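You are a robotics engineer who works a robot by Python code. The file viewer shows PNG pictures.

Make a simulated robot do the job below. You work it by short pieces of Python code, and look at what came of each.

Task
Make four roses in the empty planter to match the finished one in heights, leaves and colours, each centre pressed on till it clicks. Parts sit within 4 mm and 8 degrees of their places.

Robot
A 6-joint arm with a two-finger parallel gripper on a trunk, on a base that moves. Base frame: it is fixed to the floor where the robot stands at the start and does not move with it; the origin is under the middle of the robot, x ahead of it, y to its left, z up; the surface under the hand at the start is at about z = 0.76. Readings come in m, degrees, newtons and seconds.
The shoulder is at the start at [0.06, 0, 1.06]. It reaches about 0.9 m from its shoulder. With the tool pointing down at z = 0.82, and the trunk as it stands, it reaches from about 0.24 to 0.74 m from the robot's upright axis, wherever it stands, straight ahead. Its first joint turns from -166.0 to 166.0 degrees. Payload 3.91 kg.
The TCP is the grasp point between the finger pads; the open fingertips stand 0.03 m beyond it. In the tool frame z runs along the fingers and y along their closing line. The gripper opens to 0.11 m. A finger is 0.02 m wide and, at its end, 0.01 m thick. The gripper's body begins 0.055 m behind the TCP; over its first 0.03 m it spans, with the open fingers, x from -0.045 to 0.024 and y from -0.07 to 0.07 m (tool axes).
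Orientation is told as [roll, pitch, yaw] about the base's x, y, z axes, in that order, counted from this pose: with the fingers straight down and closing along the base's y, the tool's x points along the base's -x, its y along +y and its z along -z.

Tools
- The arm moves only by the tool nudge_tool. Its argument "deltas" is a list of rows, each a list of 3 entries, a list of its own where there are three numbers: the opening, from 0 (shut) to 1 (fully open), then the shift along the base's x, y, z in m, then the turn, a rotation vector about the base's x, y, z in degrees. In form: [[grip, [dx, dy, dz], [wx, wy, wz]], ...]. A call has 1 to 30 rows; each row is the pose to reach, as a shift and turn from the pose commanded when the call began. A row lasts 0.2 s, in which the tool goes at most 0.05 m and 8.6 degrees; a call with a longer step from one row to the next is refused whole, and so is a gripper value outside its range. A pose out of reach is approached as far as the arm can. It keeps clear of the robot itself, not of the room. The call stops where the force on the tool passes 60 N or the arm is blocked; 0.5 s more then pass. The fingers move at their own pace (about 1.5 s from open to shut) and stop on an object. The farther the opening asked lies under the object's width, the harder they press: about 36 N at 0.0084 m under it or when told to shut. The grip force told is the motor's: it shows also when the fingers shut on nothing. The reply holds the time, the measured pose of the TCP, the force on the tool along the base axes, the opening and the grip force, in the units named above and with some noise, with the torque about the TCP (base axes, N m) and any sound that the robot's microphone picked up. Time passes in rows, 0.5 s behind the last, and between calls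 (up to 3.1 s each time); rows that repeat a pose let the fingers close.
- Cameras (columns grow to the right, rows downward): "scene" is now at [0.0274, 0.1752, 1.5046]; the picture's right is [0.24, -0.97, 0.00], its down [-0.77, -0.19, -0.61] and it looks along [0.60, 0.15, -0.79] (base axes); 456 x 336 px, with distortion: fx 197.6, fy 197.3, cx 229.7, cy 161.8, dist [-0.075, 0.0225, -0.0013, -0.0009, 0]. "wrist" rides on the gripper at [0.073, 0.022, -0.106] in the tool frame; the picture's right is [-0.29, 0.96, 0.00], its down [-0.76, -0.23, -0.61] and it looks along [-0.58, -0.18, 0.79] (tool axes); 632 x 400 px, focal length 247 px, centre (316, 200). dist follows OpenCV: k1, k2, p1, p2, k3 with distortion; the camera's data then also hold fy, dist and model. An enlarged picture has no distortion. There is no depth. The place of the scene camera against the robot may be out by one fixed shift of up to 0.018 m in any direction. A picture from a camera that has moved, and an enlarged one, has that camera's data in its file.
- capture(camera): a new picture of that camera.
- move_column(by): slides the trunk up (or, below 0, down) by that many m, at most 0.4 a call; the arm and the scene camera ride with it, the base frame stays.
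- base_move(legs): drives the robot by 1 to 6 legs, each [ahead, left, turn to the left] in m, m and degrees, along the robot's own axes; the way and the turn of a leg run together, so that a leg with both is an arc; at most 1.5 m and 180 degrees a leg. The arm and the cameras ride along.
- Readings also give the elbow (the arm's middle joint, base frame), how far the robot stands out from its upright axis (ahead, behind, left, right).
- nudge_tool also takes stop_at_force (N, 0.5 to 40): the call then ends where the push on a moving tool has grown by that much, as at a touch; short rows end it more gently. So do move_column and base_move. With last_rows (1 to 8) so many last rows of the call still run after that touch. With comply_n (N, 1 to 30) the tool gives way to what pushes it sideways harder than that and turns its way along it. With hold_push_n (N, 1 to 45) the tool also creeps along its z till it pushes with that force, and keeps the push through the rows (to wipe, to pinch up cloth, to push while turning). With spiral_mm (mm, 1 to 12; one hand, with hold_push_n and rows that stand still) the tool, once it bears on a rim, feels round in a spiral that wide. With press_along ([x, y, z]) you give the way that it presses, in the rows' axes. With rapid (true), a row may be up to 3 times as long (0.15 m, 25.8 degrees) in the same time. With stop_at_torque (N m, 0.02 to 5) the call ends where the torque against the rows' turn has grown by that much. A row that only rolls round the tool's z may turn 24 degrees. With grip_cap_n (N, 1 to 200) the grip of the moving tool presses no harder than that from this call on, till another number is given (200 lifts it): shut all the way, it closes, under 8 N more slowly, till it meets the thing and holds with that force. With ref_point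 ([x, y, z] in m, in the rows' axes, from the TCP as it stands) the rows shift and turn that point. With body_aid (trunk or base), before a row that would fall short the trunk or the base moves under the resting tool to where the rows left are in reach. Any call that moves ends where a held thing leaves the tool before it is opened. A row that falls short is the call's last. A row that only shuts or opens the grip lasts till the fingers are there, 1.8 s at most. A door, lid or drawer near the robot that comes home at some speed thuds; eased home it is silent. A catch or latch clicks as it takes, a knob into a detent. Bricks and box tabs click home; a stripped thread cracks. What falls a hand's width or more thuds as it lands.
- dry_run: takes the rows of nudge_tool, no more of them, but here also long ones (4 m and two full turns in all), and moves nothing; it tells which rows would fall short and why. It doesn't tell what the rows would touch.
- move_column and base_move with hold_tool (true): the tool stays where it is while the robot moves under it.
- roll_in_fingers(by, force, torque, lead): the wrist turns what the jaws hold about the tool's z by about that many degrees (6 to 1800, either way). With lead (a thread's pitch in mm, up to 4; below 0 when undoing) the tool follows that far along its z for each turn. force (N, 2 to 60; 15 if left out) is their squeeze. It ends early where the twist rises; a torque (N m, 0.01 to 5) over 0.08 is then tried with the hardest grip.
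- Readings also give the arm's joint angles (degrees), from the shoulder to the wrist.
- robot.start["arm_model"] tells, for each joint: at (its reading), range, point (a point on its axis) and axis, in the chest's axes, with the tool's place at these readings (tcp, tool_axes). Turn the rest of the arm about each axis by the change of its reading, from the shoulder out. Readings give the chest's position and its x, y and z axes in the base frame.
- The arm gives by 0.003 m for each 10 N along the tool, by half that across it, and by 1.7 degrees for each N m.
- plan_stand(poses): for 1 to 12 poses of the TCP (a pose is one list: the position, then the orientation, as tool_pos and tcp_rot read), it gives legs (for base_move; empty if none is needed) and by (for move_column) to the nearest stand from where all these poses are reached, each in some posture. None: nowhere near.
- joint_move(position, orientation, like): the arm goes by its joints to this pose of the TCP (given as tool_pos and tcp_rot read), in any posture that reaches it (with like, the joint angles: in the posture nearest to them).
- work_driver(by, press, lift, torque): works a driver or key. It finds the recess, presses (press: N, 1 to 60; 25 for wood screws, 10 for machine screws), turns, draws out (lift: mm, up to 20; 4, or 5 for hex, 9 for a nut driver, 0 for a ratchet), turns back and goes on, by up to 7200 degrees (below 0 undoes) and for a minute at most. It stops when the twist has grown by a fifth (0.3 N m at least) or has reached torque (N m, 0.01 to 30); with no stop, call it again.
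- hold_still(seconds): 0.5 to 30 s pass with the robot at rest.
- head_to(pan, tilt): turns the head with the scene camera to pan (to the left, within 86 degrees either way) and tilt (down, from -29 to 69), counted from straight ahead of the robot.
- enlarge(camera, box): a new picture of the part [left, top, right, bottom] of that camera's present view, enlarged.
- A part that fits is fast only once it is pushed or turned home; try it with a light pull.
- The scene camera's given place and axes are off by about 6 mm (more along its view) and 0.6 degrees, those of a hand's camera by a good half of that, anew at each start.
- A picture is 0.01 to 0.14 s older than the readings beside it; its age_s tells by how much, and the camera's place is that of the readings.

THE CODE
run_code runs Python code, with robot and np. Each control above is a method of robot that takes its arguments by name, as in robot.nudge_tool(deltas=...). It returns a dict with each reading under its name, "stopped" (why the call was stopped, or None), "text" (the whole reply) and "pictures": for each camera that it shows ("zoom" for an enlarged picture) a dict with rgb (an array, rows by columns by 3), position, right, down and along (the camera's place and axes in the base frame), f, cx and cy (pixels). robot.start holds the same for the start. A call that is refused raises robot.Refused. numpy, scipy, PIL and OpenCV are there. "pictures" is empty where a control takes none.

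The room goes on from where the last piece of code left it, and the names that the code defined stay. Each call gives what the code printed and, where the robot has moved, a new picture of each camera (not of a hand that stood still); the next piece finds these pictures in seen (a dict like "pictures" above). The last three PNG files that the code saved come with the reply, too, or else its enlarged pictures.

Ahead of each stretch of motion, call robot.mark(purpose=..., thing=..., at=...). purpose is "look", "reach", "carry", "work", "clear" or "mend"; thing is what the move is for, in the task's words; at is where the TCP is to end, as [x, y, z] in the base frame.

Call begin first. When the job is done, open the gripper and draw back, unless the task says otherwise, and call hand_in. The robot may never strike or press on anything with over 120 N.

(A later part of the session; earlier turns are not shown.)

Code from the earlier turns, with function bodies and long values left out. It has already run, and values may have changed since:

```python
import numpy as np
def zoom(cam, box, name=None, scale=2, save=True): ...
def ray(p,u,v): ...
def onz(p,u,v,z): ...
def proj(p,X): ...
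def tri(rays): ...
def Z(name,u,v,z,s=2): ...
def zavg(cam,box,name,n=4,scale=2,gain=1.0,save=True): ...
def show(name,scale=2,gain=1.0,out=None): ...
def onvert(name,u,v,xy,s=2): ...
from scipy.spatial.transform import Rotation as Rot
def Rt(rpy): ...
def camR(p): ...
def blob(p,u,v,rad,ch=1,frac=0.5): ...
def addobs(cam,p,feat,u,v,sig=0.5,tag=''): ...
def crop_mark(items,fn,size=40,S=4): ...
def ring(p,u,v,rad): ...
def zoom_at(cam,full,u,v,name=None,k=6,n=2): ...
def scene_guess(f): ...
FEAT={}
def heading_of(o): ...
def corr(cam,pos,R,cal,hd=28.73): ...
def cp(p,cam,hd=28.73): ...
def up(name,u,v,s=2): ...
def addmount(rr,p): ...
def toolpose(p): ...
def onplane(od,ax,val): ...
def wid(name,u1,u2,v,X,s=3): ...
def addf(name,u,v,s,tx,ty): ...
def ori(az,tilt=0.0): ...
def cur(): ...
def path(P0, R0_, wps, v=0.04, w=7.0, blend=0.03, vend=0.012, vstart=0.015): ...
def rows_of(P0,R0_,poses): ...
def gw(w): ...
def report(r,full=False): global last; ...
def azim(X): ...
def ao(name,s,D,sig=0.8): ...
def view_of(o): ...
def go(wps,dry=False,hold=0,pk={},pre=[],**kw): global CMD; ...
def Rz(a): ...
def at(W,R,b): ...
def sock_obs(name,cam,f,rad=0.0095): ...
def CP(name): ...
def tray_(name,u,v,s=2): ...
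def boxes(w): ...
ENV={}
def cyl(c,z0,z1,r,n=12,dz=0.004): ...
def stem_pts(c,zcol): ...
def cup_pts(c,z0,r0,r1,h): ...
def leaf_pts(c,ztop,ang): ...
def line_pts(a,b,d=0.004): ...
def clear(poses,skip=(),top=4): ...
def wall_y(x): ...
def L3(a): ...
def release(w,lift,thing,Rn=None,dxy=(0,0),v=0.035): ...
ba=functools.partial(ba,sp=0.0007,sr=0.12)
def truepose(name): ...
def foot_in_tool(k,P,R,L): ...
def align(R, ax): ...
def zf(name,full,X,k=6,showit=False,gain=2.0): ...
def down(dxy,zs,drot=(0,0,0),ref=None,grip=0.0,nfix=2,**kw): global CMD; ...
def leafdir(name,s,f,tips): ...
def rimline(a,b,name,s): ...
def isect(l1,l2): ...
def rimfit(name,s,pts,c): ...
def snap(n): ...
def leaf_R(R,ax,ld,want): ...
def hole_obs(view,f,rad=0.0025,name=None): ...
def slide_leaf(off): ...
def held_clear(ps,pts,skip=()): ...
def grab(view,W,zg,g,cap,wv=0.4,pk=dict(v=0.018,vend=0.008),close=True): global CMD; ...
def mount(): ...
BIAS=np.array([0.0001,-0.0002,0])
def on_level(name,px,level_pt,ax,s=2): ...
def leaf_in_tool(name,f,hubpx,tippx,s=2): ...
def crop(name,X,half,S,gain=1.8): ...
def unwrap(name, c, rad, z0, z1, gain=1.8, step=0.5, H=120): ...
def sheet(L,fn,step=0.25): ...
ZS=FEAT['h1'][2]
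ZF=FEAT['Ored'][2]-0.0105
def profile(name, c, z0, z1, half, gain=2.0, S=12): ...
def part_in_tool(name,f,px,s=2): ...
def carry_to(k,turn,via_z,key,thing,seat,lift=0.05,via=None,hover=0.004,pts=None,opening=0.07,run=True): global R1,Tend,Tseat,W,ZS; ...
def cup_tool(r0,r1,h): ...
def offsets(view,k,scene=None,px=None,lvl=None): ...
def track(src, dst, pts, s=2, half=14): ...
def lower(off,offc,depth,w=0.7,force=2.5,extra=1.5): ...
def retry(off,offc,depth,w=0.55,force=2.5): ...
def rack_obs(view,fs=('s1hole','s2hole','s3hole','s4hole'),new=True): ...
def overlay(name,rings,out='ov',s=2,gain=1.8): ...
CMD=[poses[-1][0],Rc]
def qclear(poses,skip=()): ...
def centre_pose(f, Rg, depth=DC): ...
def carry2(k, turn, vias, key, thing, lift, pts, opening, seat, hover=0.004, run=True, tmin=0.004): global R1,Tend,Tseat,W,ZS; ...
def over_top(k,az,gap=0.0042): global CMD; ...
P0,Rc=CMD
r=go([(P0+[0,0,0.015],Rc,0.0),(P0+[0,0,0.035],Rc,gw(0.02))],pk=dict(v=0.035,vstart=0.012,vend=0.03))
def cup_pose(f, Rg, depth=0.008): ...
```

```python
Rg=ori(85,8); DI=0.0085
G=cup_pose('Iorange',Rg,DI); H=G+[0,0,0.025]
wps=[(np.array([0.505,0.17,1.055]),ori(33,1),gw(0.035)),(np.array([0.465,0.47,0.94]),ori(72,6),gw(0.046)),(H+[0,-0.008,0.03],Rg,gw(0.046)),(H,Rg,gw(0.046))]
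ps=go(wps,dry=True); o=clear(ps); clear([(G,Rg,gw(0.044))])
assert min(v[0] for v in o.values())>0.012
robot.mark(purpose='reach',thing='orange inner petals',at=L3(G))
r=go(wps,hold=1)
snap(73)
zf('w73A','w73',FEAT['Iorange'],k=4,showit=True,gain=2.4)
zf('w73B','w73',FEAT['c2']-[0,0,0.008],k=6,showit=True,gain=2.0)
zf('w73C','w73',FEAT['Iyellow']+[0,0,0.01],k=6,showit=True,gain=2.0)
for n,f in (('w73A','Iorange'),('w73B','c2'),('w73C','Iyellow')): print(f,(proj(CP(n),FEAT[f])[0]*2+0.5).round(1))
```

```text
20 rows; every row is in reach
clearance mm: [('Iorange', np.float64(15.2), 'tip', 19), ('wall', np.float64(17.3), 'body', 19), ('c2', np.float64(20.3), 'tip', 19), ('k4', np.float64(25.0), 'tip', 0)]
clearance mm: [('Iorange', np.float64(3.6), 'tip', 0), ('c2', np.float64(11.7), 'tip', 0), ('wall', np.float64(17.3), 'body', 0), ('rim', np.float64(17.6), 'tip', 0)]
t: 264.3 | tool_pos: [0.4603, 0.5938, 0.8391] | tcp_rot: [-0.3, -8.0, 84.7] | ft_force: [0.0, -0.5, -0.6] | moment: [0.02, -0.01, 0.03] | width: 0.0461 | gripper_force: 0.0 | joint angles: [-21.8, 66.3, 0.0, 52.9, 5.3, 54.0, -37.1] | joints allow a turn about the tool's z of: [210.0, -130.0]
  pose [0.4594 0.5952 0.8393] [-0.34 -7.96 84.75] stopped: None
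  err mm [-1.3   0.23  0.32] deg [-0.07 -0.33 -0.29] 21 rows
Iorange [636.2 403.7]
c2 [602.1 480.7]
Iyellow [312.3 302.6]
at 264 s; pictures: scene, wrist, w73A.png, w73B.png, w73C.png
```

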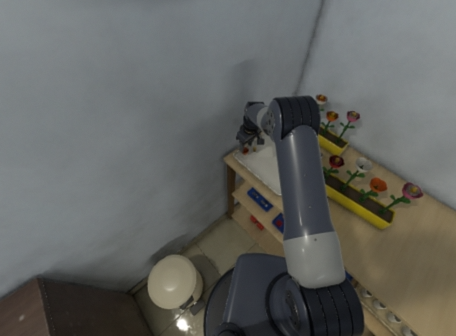

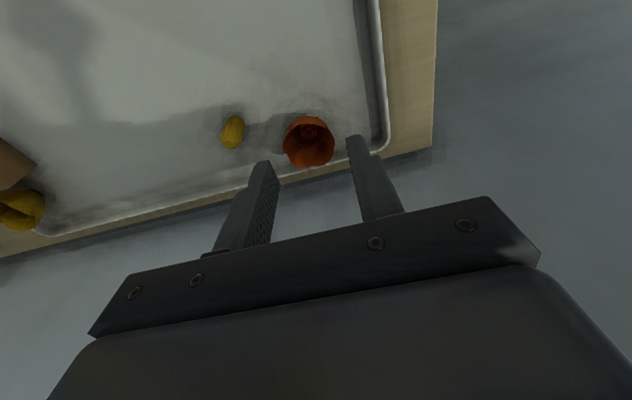

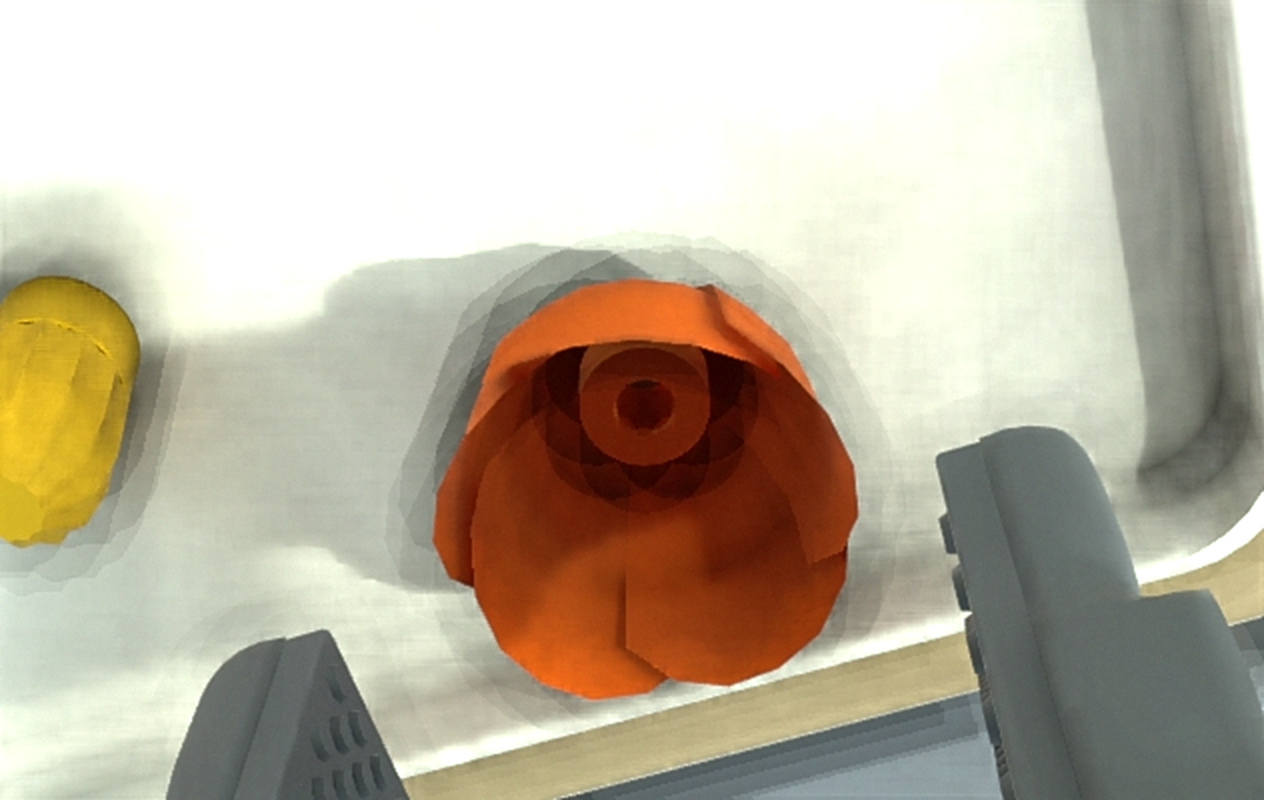

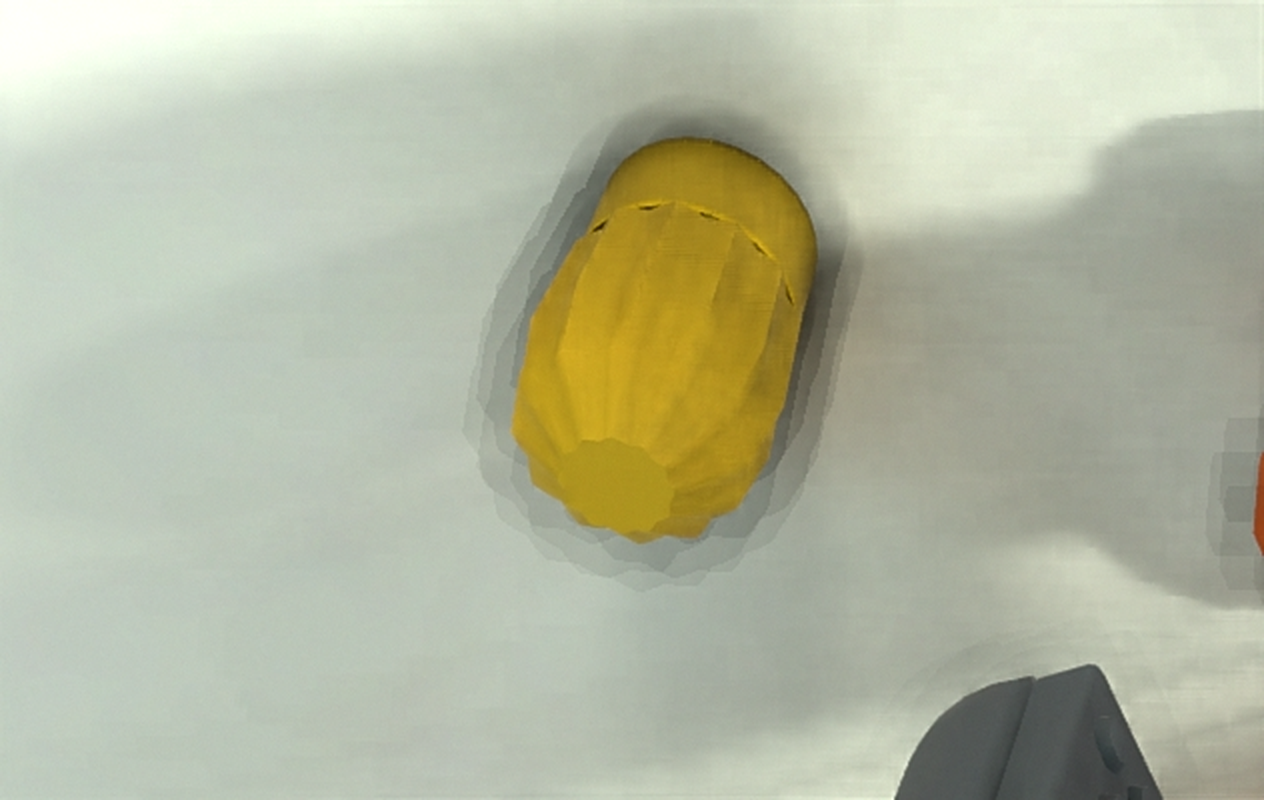

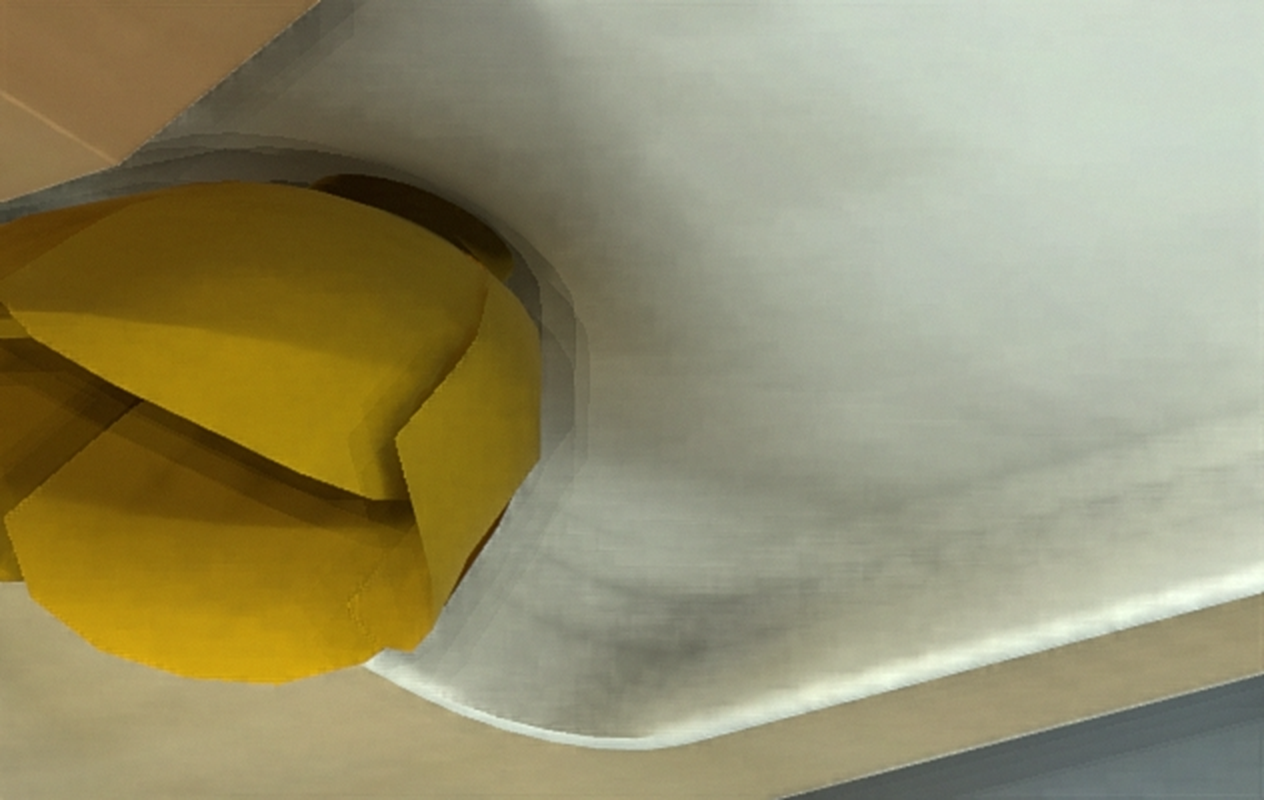

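```python
ao('w73A',2,{'Iorange':(645,405)},0.8); ao('w73B',2,{'c2':(616,486)},0.8); ba(verbose=False)
r=grab('w73',np.r_[FEAT['Iorange'][:2],ZF+0.030-DI],0.0296,gw(0.043),10,wv=0.45)
snap(74)
zf('w74A','w74',FEAT['Iorange'],k=4,showit=True,gain=2.6)
zf('w74B','w74',FEAT['c2']-[0,0,0.008],k=6,showit=True,gain=2.0)
for n,f in (('w74A','Iorange'),('w74B','c2')): print(f,(proj(CP(n),FEAT[f])[0]*2+0.5).round(1))
```

```text
true-cmd [-0.7673 -0.1435  0.1771] shift [  0.0614   0.0032 -25.077 ]
clearance mm: [('Iorange', np.float64(3.0), 'tip', 2), ('c2', np.float64(12.1), 'tip', 2), ('wall', np.float64(17.3), 'body', 1), ('rim', np.float64(17.6), 'tip', 2)]
t: 266.2 | tool_pos: [0.4605, 0.5952, 0.8154] | tcp_rot: [0.0, -8.0, 84.6] | ft_force: [-0.4, 0.0, 1.2] | mean force: [-0.34, 0.01, 0.14] | moment: [0.0, 0.01, 0.0] | width: 0.0358 | gripper_force: 6.8 | joint angles: [-21.7, 69.0, 0.0, 52.1, 5.7, 52.3, -37.5] | joints allow a turn about the tool's z of: [210.0, -130.0]
  pose [0.4613 0.5958 0.8142] [ 0.01 -7.93 84.61] stopped: None
  err [0.5048 0.7698 0.3086]
Iorange [634.  397.7]
c2 [589.  498.4]
at 266 s; pictures: scene, wrist, w74A.png, w74B.png
```

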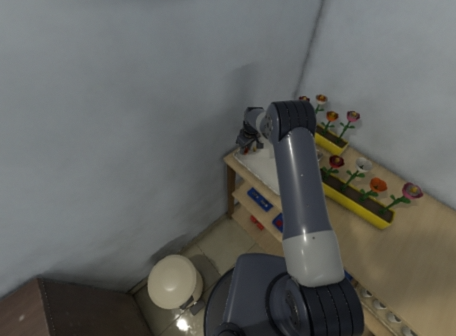

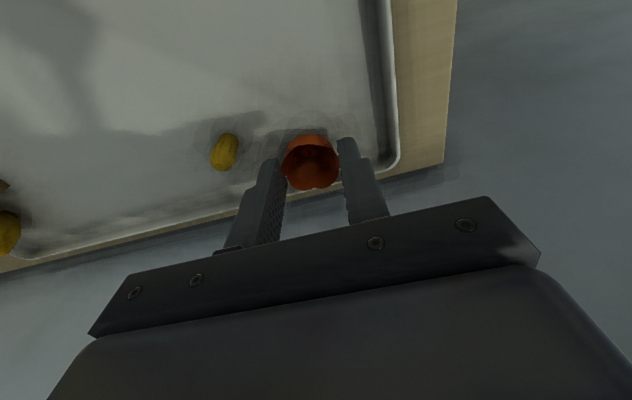

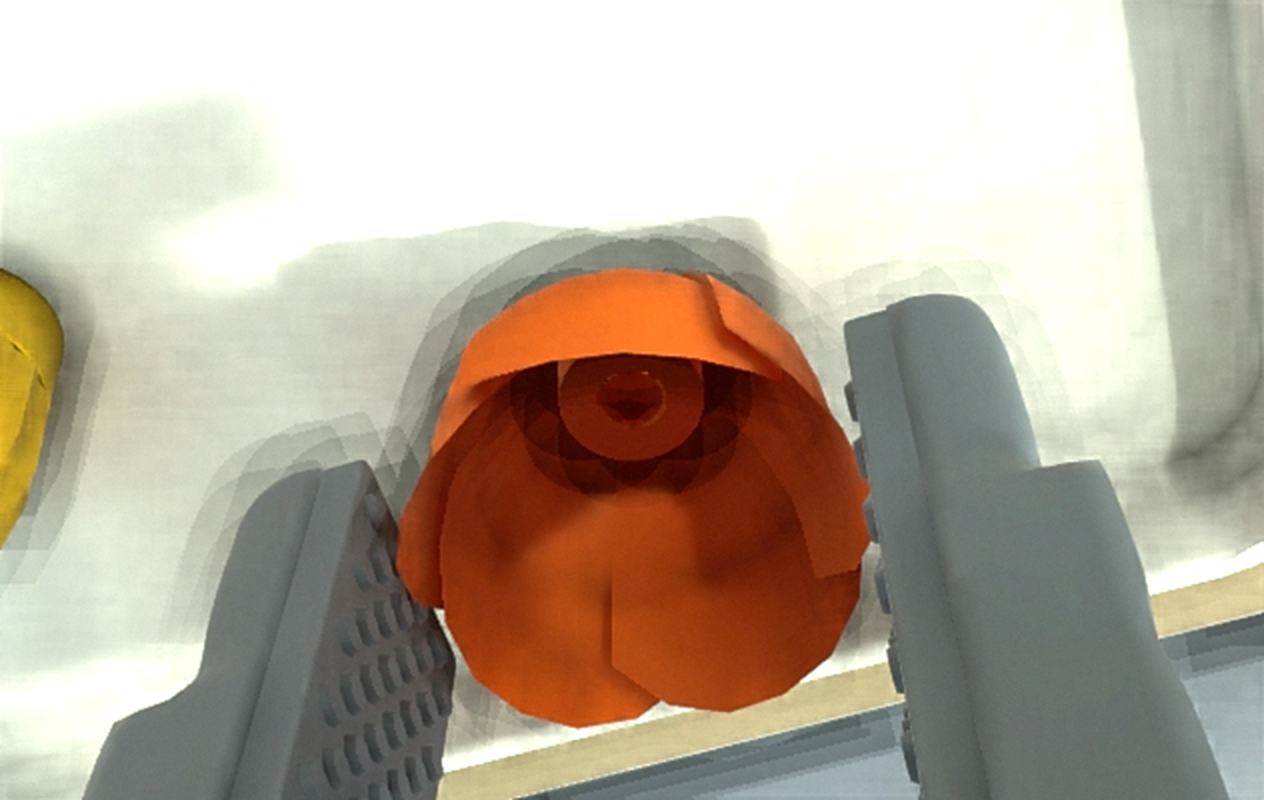

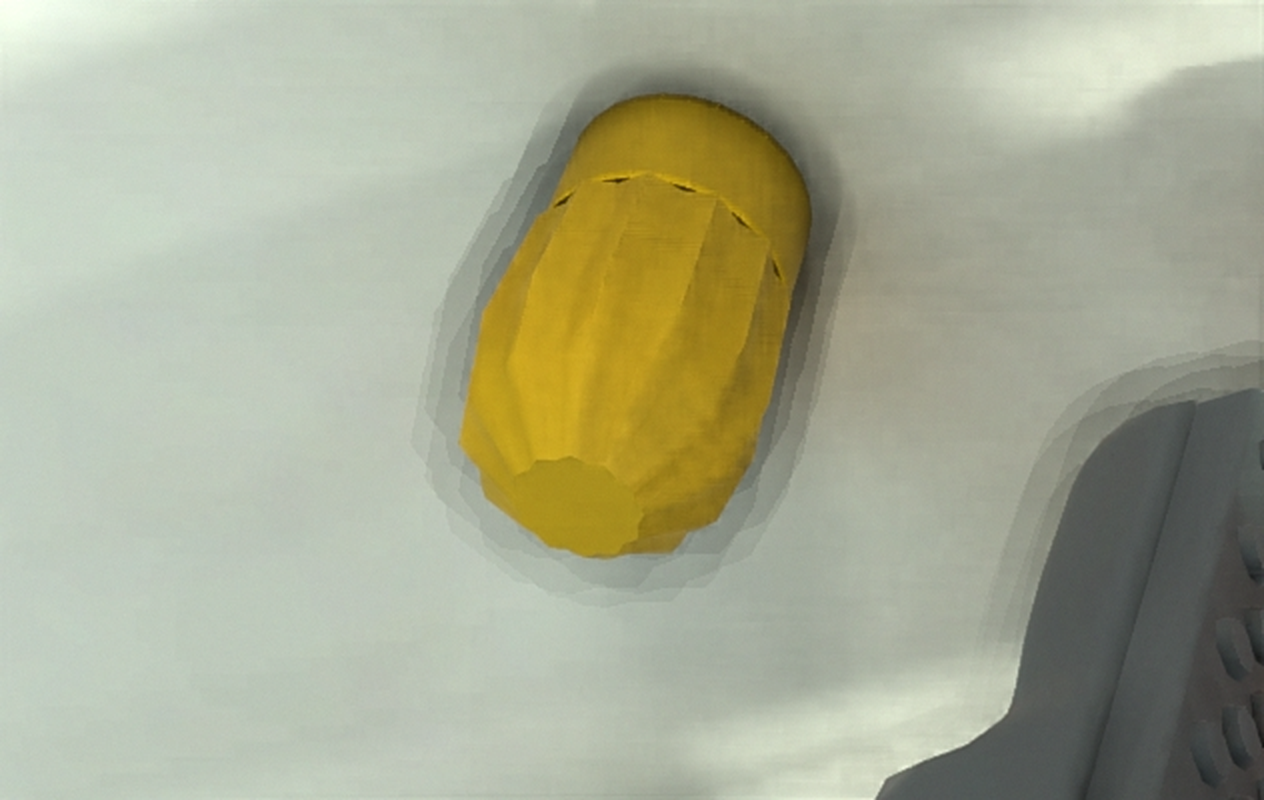

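```python
ao('w74B',2,{'c2':(576,507)},0.8); ba(verbose=False)
hub,ax=part_in_tool('w74A','Iorange',(631,398)); HB=hub-ax*0.009; HELDW=0.036
args=(2,-54,[([0.475,0.47,0.95],0.25),([0.53,0.27,1.055],0.75)],'Iorange','orange inner petals',np.array([0,-0.004,0.055]),cup_tool(0.006,0.0178,0.030),0.043,0.016)
r=carry2(*args)
snap(75)
X=np.r_[FEAT['h2'][:2],ZS+0.1385]
zf('w75B','w75',X+[0,0,0.008],k=6,showit=True,gain=2.0)
zf('w75F','w75',FEAT['h2'],k=2,showit=True,gain=2.2)
zf('s75A','s75',FEAT['p2tip'],k=6,showit=True,gain=1.6)
for f in ['h1','h2','h3','h4','p3tip']: print(f,(proj(CP('w75F'),FEAT[f])[0]*2+0.5).round(1))
print('outer hub top',(proj(CP('w75B'),X)[0]*2+0.5).round(1))
```

```text
in tool [ 3.0101  0.3533 41.9822] expected [ 2.6926 -0.1185 42.0259] axis [-0.1377  0.0008 -0.9905]
17 rows; every row is in reach
clearance mm: [('o2', np.float64(14.0), 'tip', 16), ('c2', np.float64(17.3), 'tip', 0), ('wall', np.float64(18.5), 'body', 0), ('p2', np.float64(28.3), 'tip', 16)]
clearance mm: [('o2', np.float64(0.3), 'tip', 0), ('p2', np.float64(21.1), 'tip', 0), ('o3', np.float64(53.1), 'tip', 0), ('o1', np.float64(55.2), 'tip', 0)]
held part clearance mm: [('p2', 3.6), ('o2', 17.0), ('wall', 37.2), ('rim', 39.1)]
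t: 270.7 | tool_pos: [0.5594, 0.1547, 1.0284] | tcp_rot: [-0.1, -8.2, 30.8] | ft_force: [0.3, -0.6, 0.2] | mean force: [0.5, 0.07, 0.02] | moment: [0.03, -0.02, -0.01] | width: 0.0358 | gripper_force: 6.3 | joint angles: [23.9, 31.0, 0.0, 81.4, 4.1, 60.2, -27.9] | joints allow a turn about the tool's z of: [200.0, -140.0]
  pose [0.5597 0.1561 1.0284] [-0.08 -8.24 30.85] stopped: None
  err mm [-0.08  0.13  1.32] deg [ 0.06 -0.34 -0.16] 19 rows
h1 [897.7 316.1]
h2 [633.6 255.7]
h3 [339.6 188. ]
h4 [ 10.3 112.1]
p3tip [237.3 338.4]
outer hub top [622.5 326.7]
at 271 s; pictures: scene, wrist, w75B.png, w75F.png, s75A.png
```

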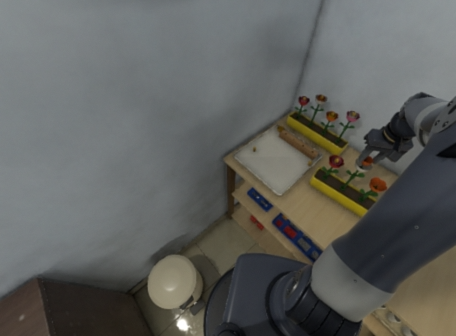

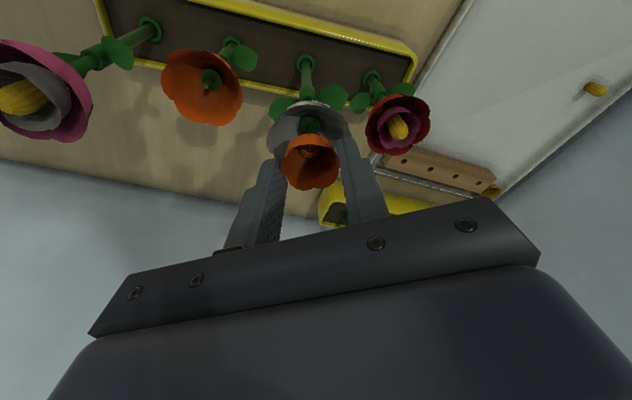

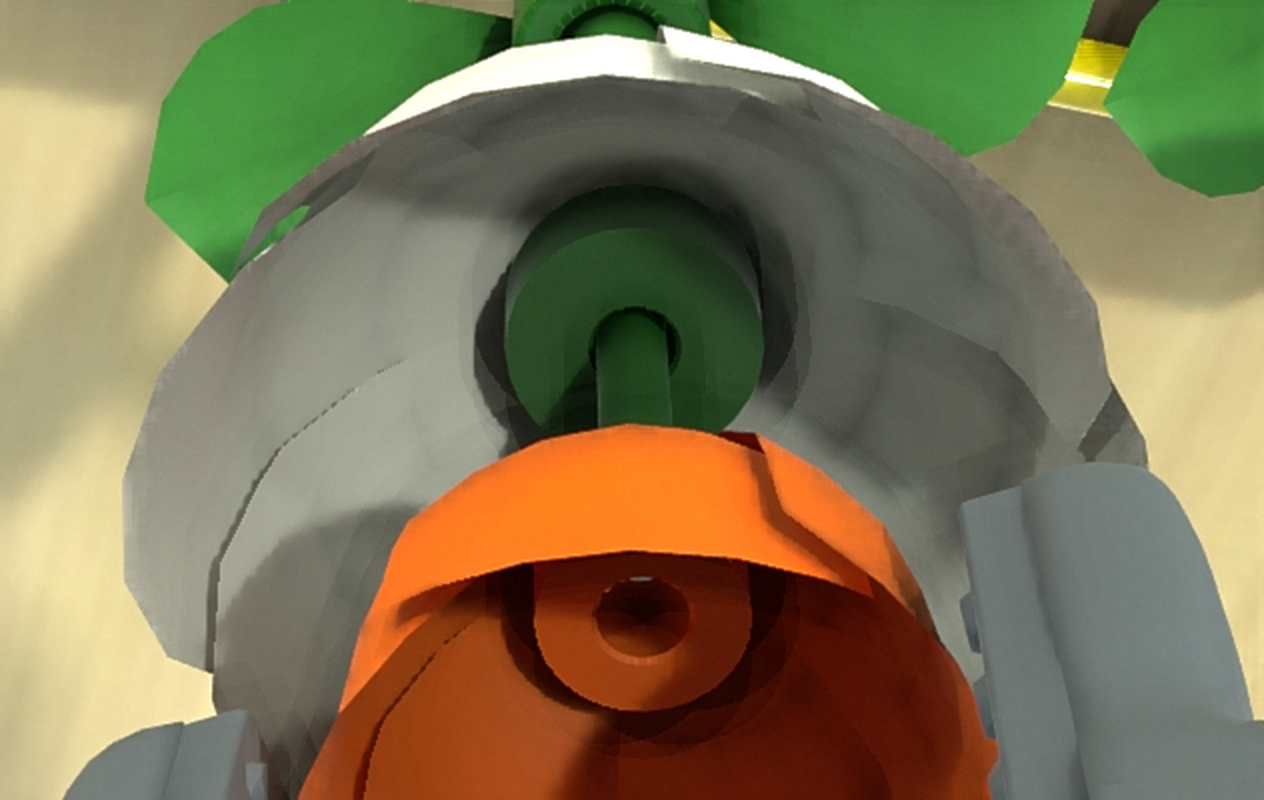

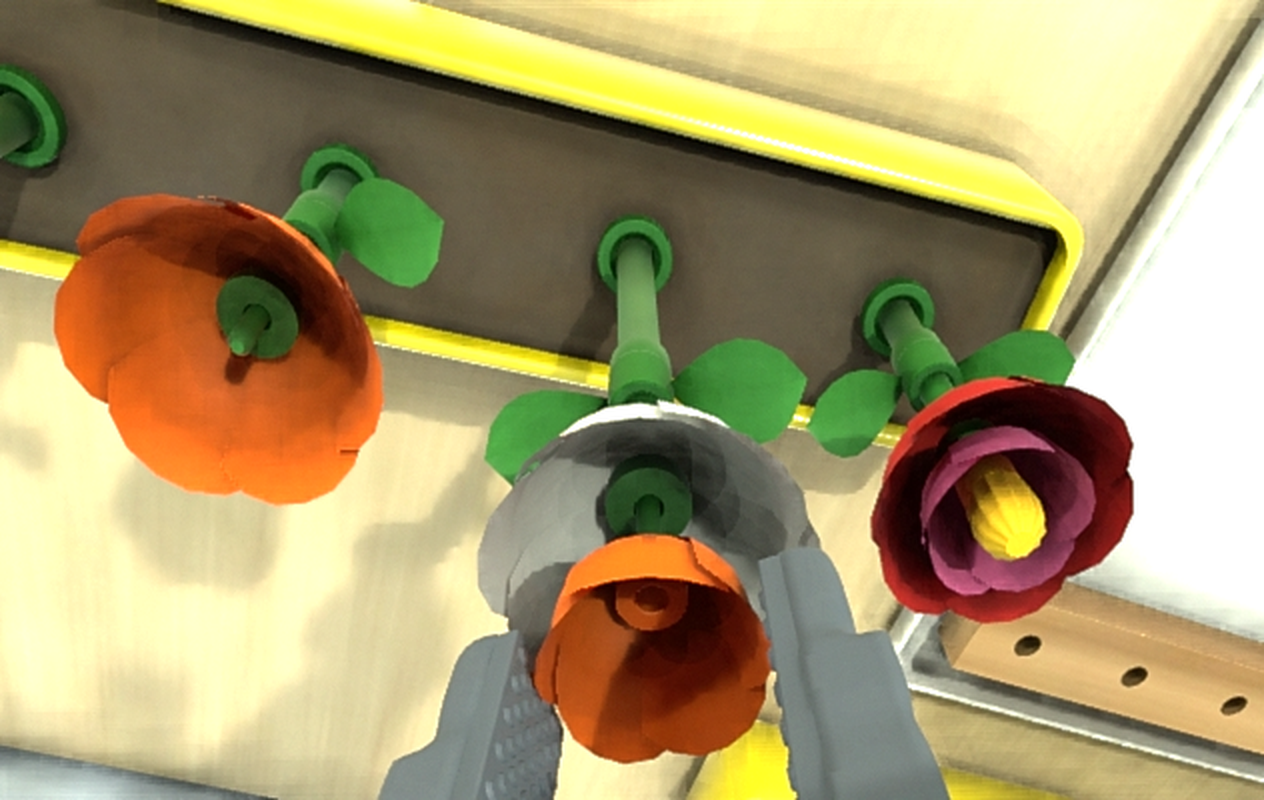

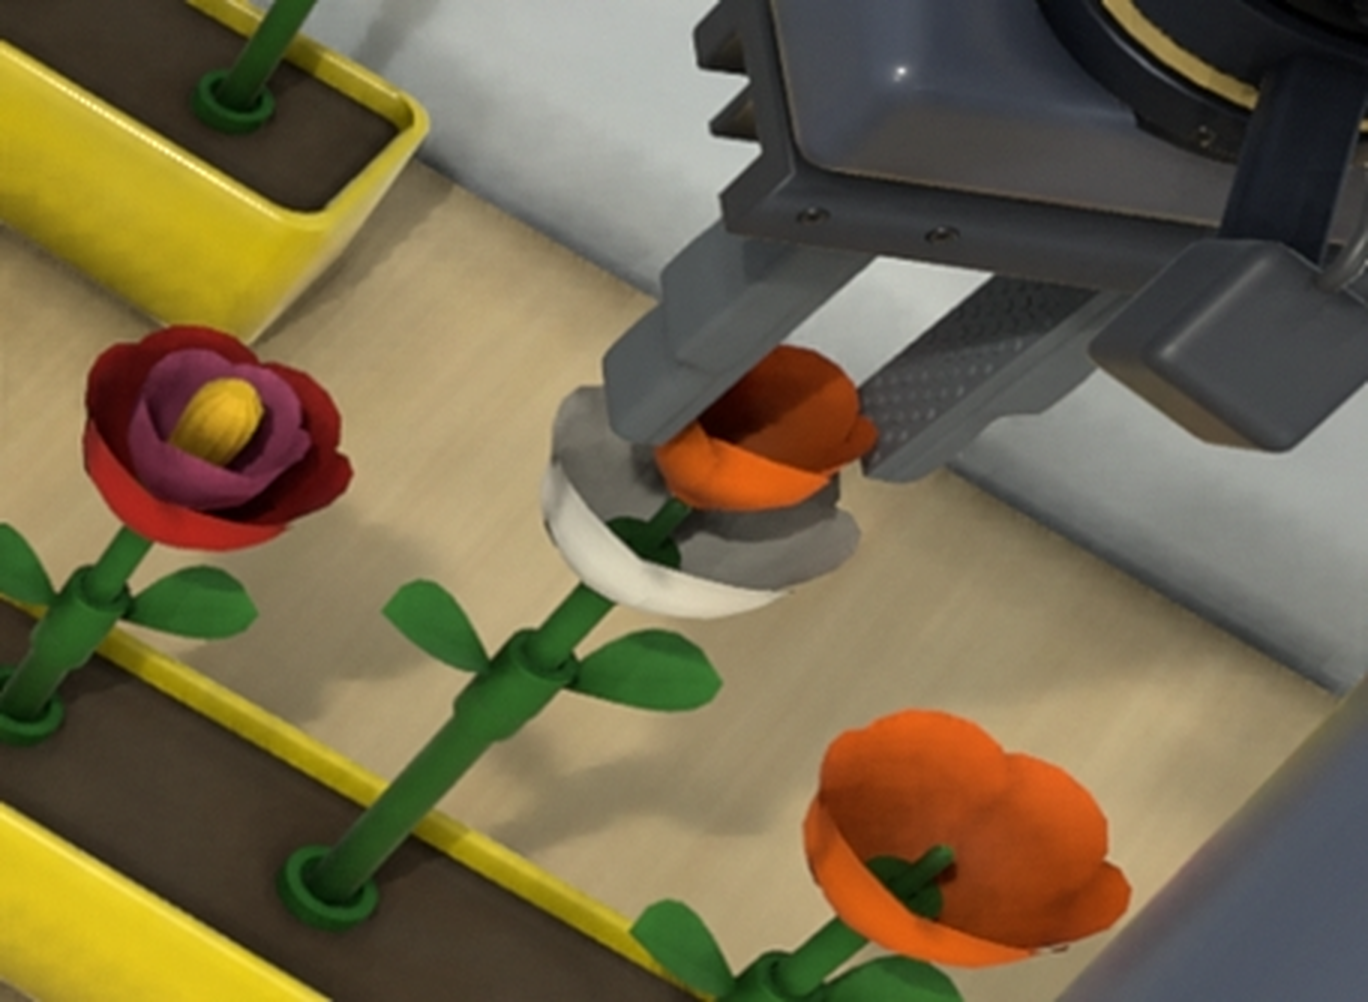

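```python
rack_obs('w75')
ao('w75F',2,{'h2':(635,260),'h1':(899,320),'p3tip':(241,343.5)},0.6)
ba(verbose=False)
print('hub now',on_level('w75B',(642,619),hub,ax)*1e3, hub*1e3)
off,offc=offsets('w75',2)
for z in (0.138,0.139): print('tip at hub level',Z('w75B',633,345,ZS+z,2))
Pt,Rt_=truepose('w75'); print('HB',Pt+Rt_@HB,[FEAT[f] for f in('h2','p2sh','p2tip')])
```

```text
s1hole pred 314.1 201.7 got [314.7 203.3] r 15.0 of 11.2
  s2hole pred 312.7 196.5 got [313.2 198.5] r 15.7 of 11.6
  s3hole pred 313.6 200.9 got [313.9 203.1] r 16.7 of 12.0
  s4hole pred 315.5 196.6 got [315.7 198.5] r 17.7 of 12.4
hub now [ 2.8934  0.3129 41.9984] [ 3.0101  0.3533 41.9822]
true-cmd [-0.79 -0.43  1.39] offset seen [-1.09 -0.22  5.54] commanded [-0.48 -0.03  4.14]
tip at hub level [0.5627 0.158  0.9546]
tip at hub level [0.5621 0.1579 0.9556]
HB [0.5614 0.1574 0.9775] [array([0.5621, 0.1576, 0.8166]), array([0.5629, 0.1574, 0.9457]), array([0.5626, 0.1577, 0.9699])]
at 271 s; pictures: 912_zoom.png, 913_zoom.png, 914_zoom.png
```

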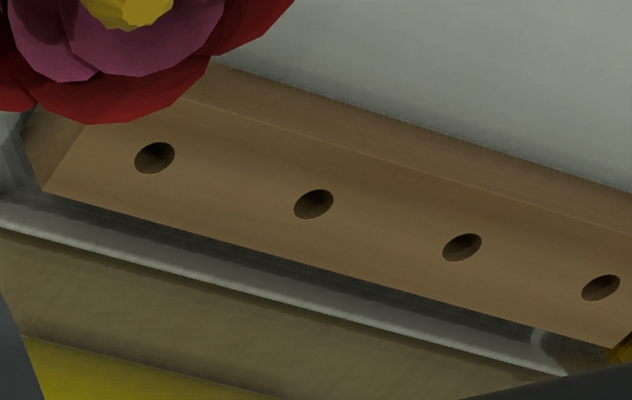

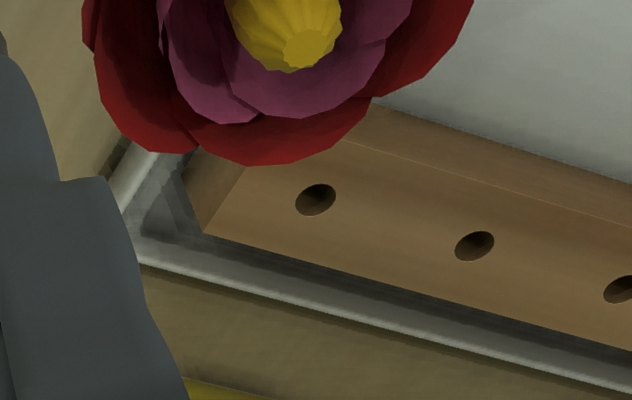

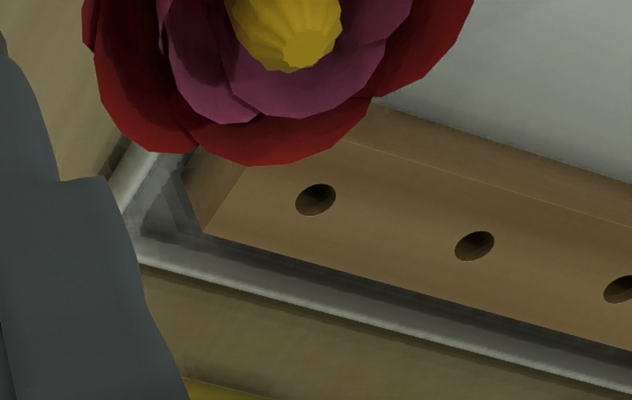

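```python
off[:2]=[-0.001,-0.0004]
r=lower(off,offc,10.0,w=0.55,extra=0)
snap(76)
zf('w76B','w76',X+[0,0,0.008],k=6,showit=True,gain=2.4)
```

```text
t: 272.6 | tool_pos: [0.5626, 0.1543, 1.02] | tcp_rot: [-0.1, -8.2, 30.8] | ft_force: [-0.2, 0.4, -0.3] | moment: [-0.01, 0.02, 0.0] | width: 0.0358 | gripper_force: 6.5 | joint angles: [23.9, 31.8, 0.0, 81.6, 4.1, 59.2, -27.9] | joints allow a turn about the tool's z of: [200.0, -140.0] | stopped in row 7: the force on the tool changed by as much as was asked; the commanded pose now lies on the row's line, as far along as the tool got
  pose [0.5614 0.1567 1.0207] [-0.02 -8.15 30.82] stopped: stopped in row 7: the force on the tool changed by as much as was asked; the commanded pose now lies on the row's line, as far along as the tool got
  err mm [0.91 0.48 8.49] deg [ 0.06 -0.24 -0.18] 8 rows
part bottom above socket top, mm 153.0860565580824 [0.5638 0.1585 0.9697]
at 273 s; pictures: scene, wrist, w76B.png
```

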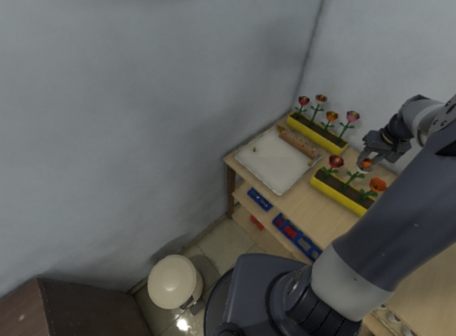

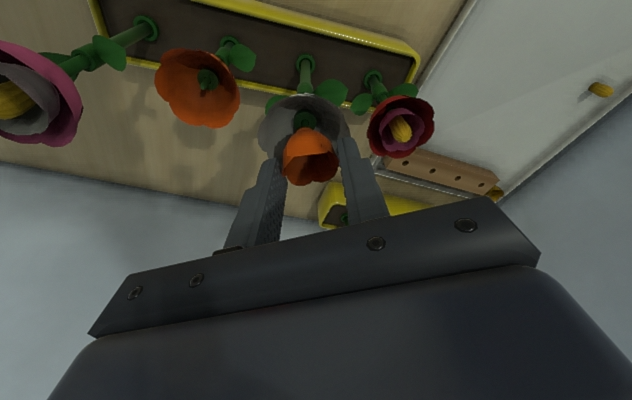

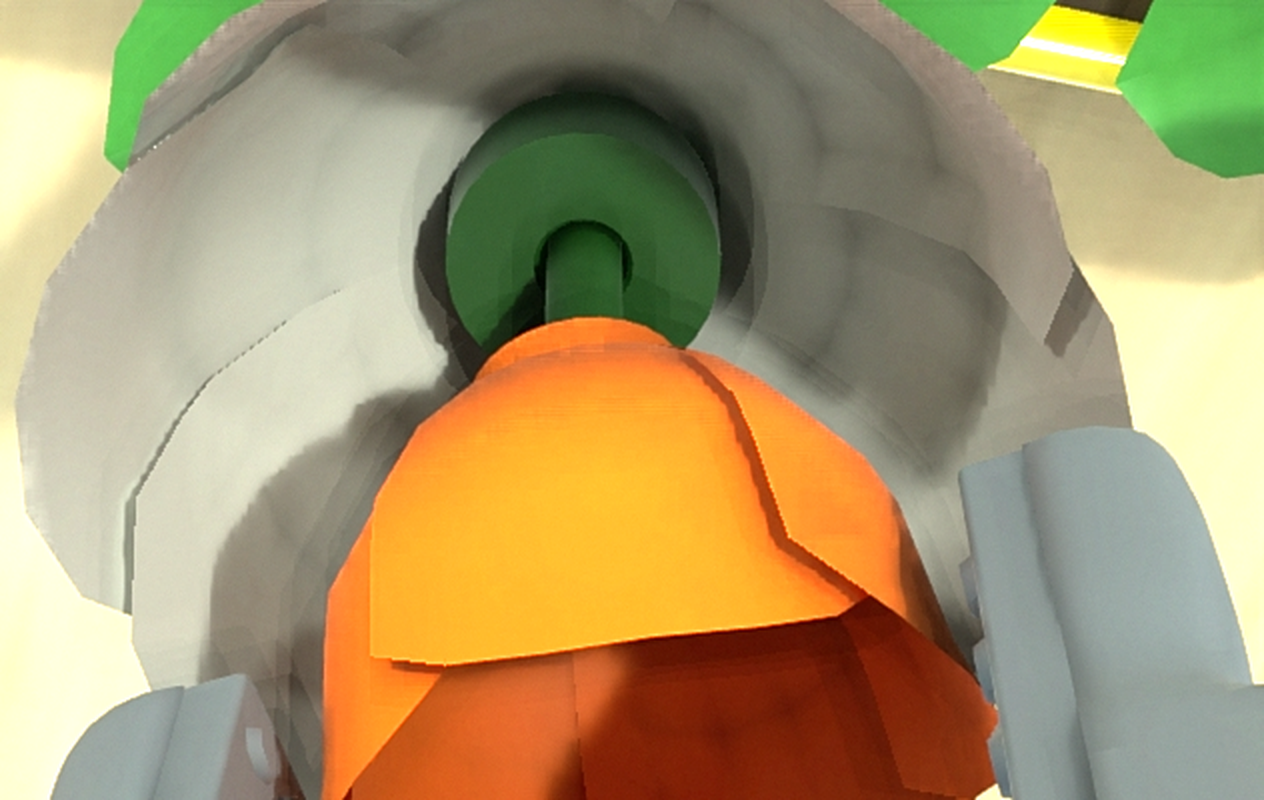

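```python
zf('w76A','w76',FEAT['p2tip']+[0,0,0.004],k=4,showit=True,gain=2.4)
zf('w76F','w76',FEAT['h2'],k=2,showit=True,gain=2.2)
zf('s76A','s76',FEAT['p2tip'],k=6,showit=True,gain=1.6)
for f in ['h1','h2','h3','h4','p3tip']: print(f,(proj(CP('w76F'),FEAT[f])[0]*2+0.5).round(1))
```

```text
h1 [903.1 320.6]
h2 [633.  259.1]
h3 [331.6 189.9]
h4 [ -7.1 112.3]
p3tip [222.7 345.5]
at 273 s; pictures: w76A.png, w76F.png, s76A.png
```

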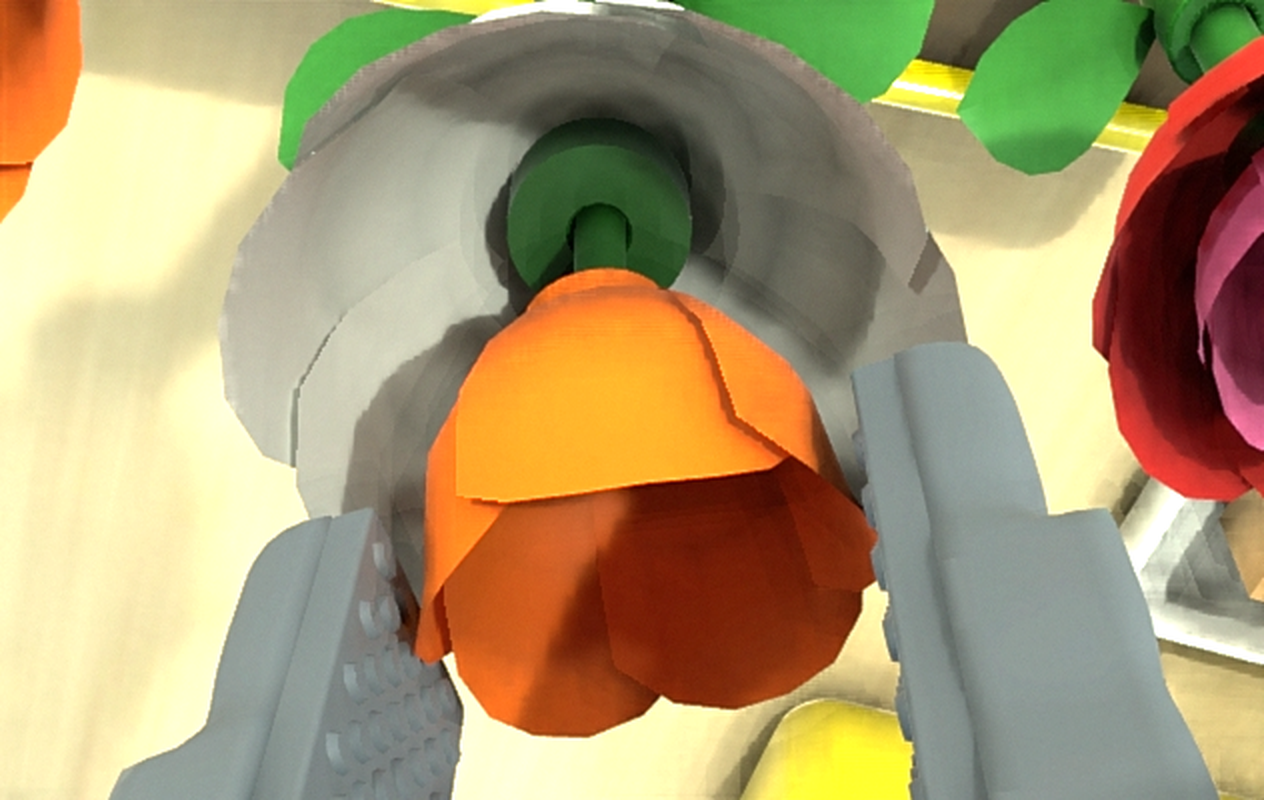

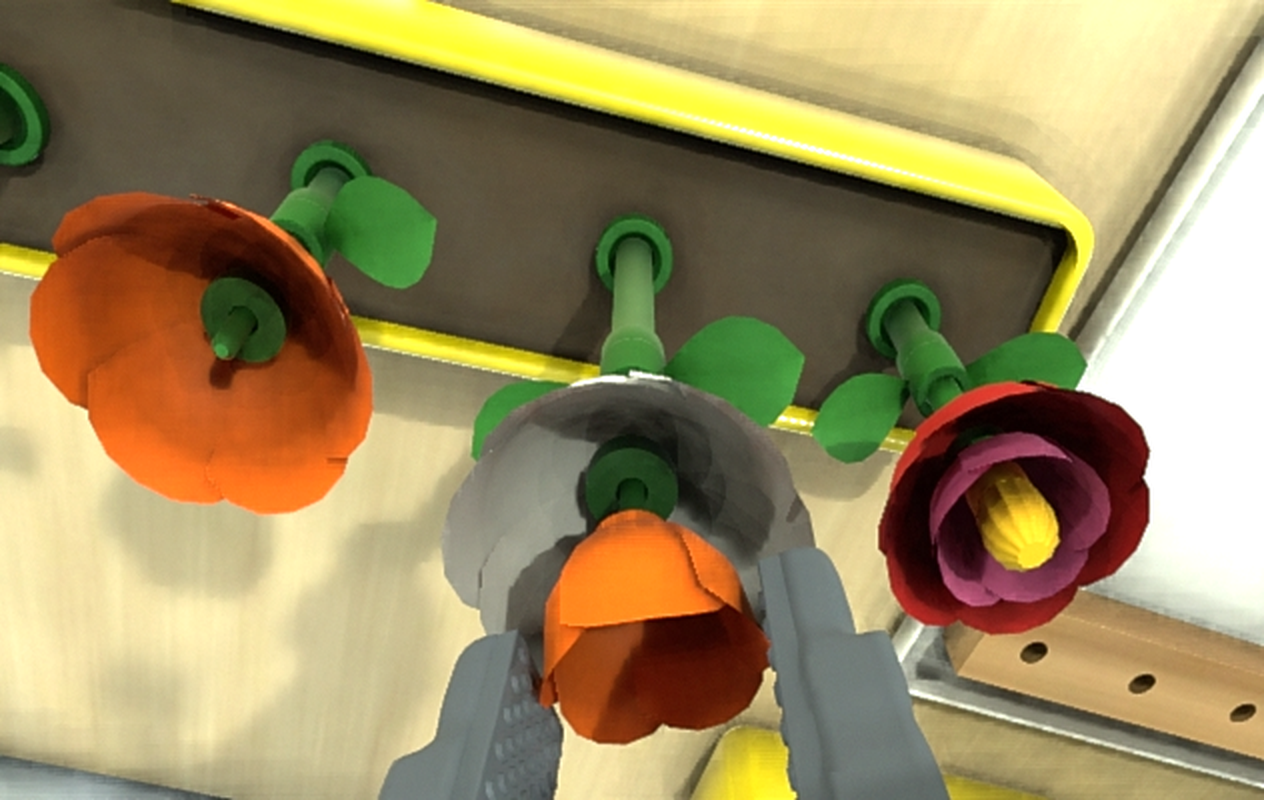

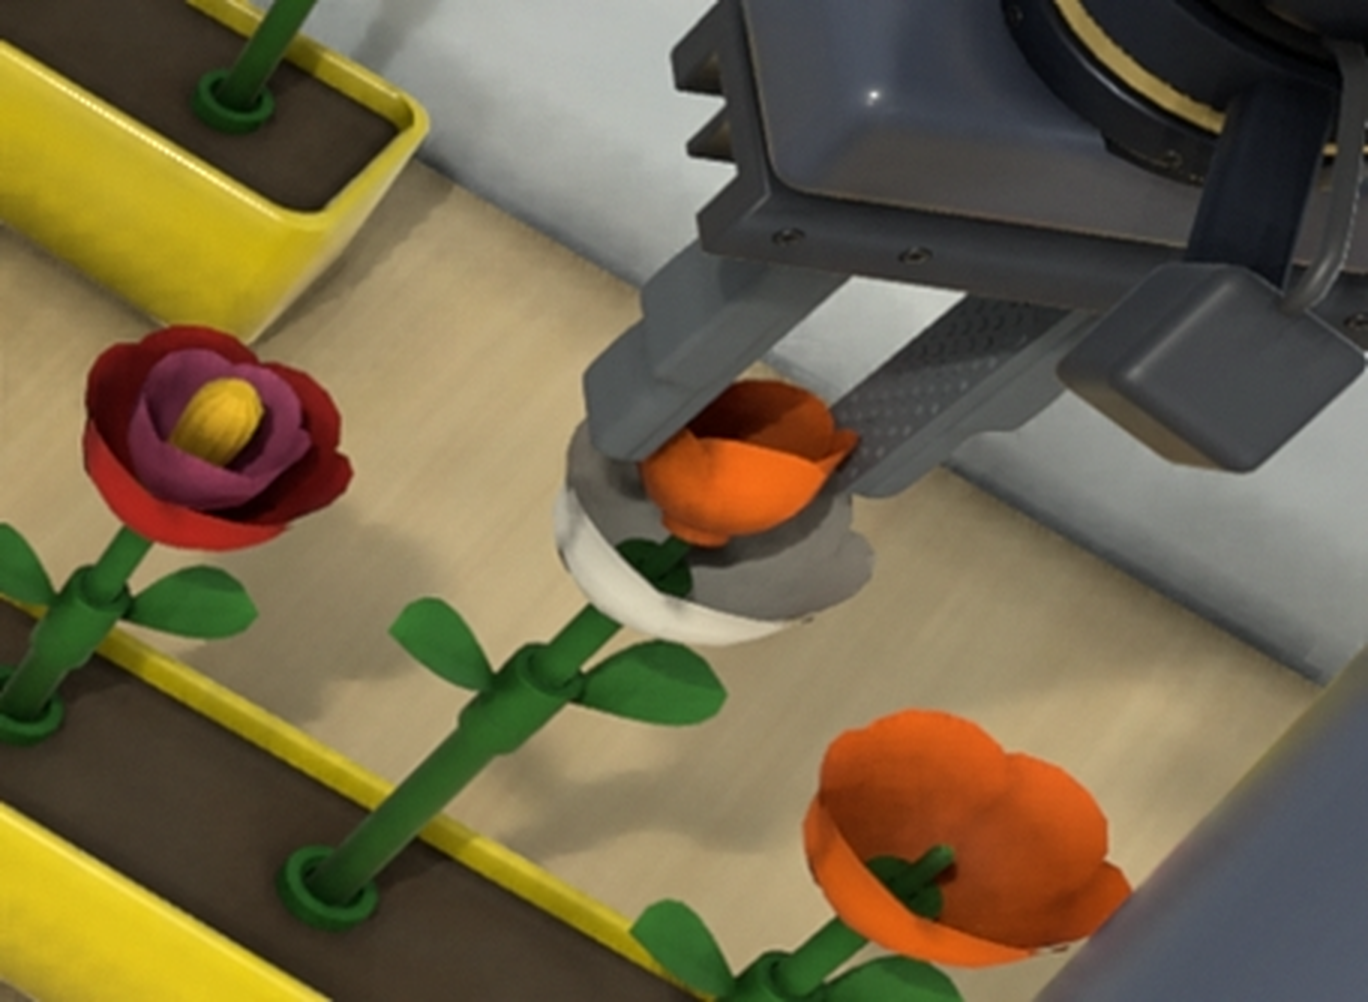

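```python
rack_obs('w76'); ao('w76F',2,{'h2':(634,259),'h1':(904,322),'p3tip':(223,346)},0.6); ba(verbose=False)
print('true-cmd',(truepose('w76')[0]-CMD[0])*1e3)
print('stem at hub level',Z('w76B',583,262,ZS+0.1385,2))
show('w73A',2,2.6); show('w67C',2,3.0); show('w74A',2,2.6)
```

```text
  s1hole pred 317.0 197.2 got [317.1 196.9] r 15.2 of 11.4
  s2hole pred 314.0 197.7 got [314.2 197.6] r 16.0 of 11.8
  s3hole pred 312.9 202.0 got [313. 202.] r 17.1 of 12.2
  s4hole pred 312.6 197.4 got [312.6 197. ] r 18.2 of 12.6
true-cmd [ 0.8095  0.3262 -0.0196]
stem at hub level [0.5582 0.1542 0.9551]
at 273 s; pictures: w73A.png, w67C.png, w74A.png
```

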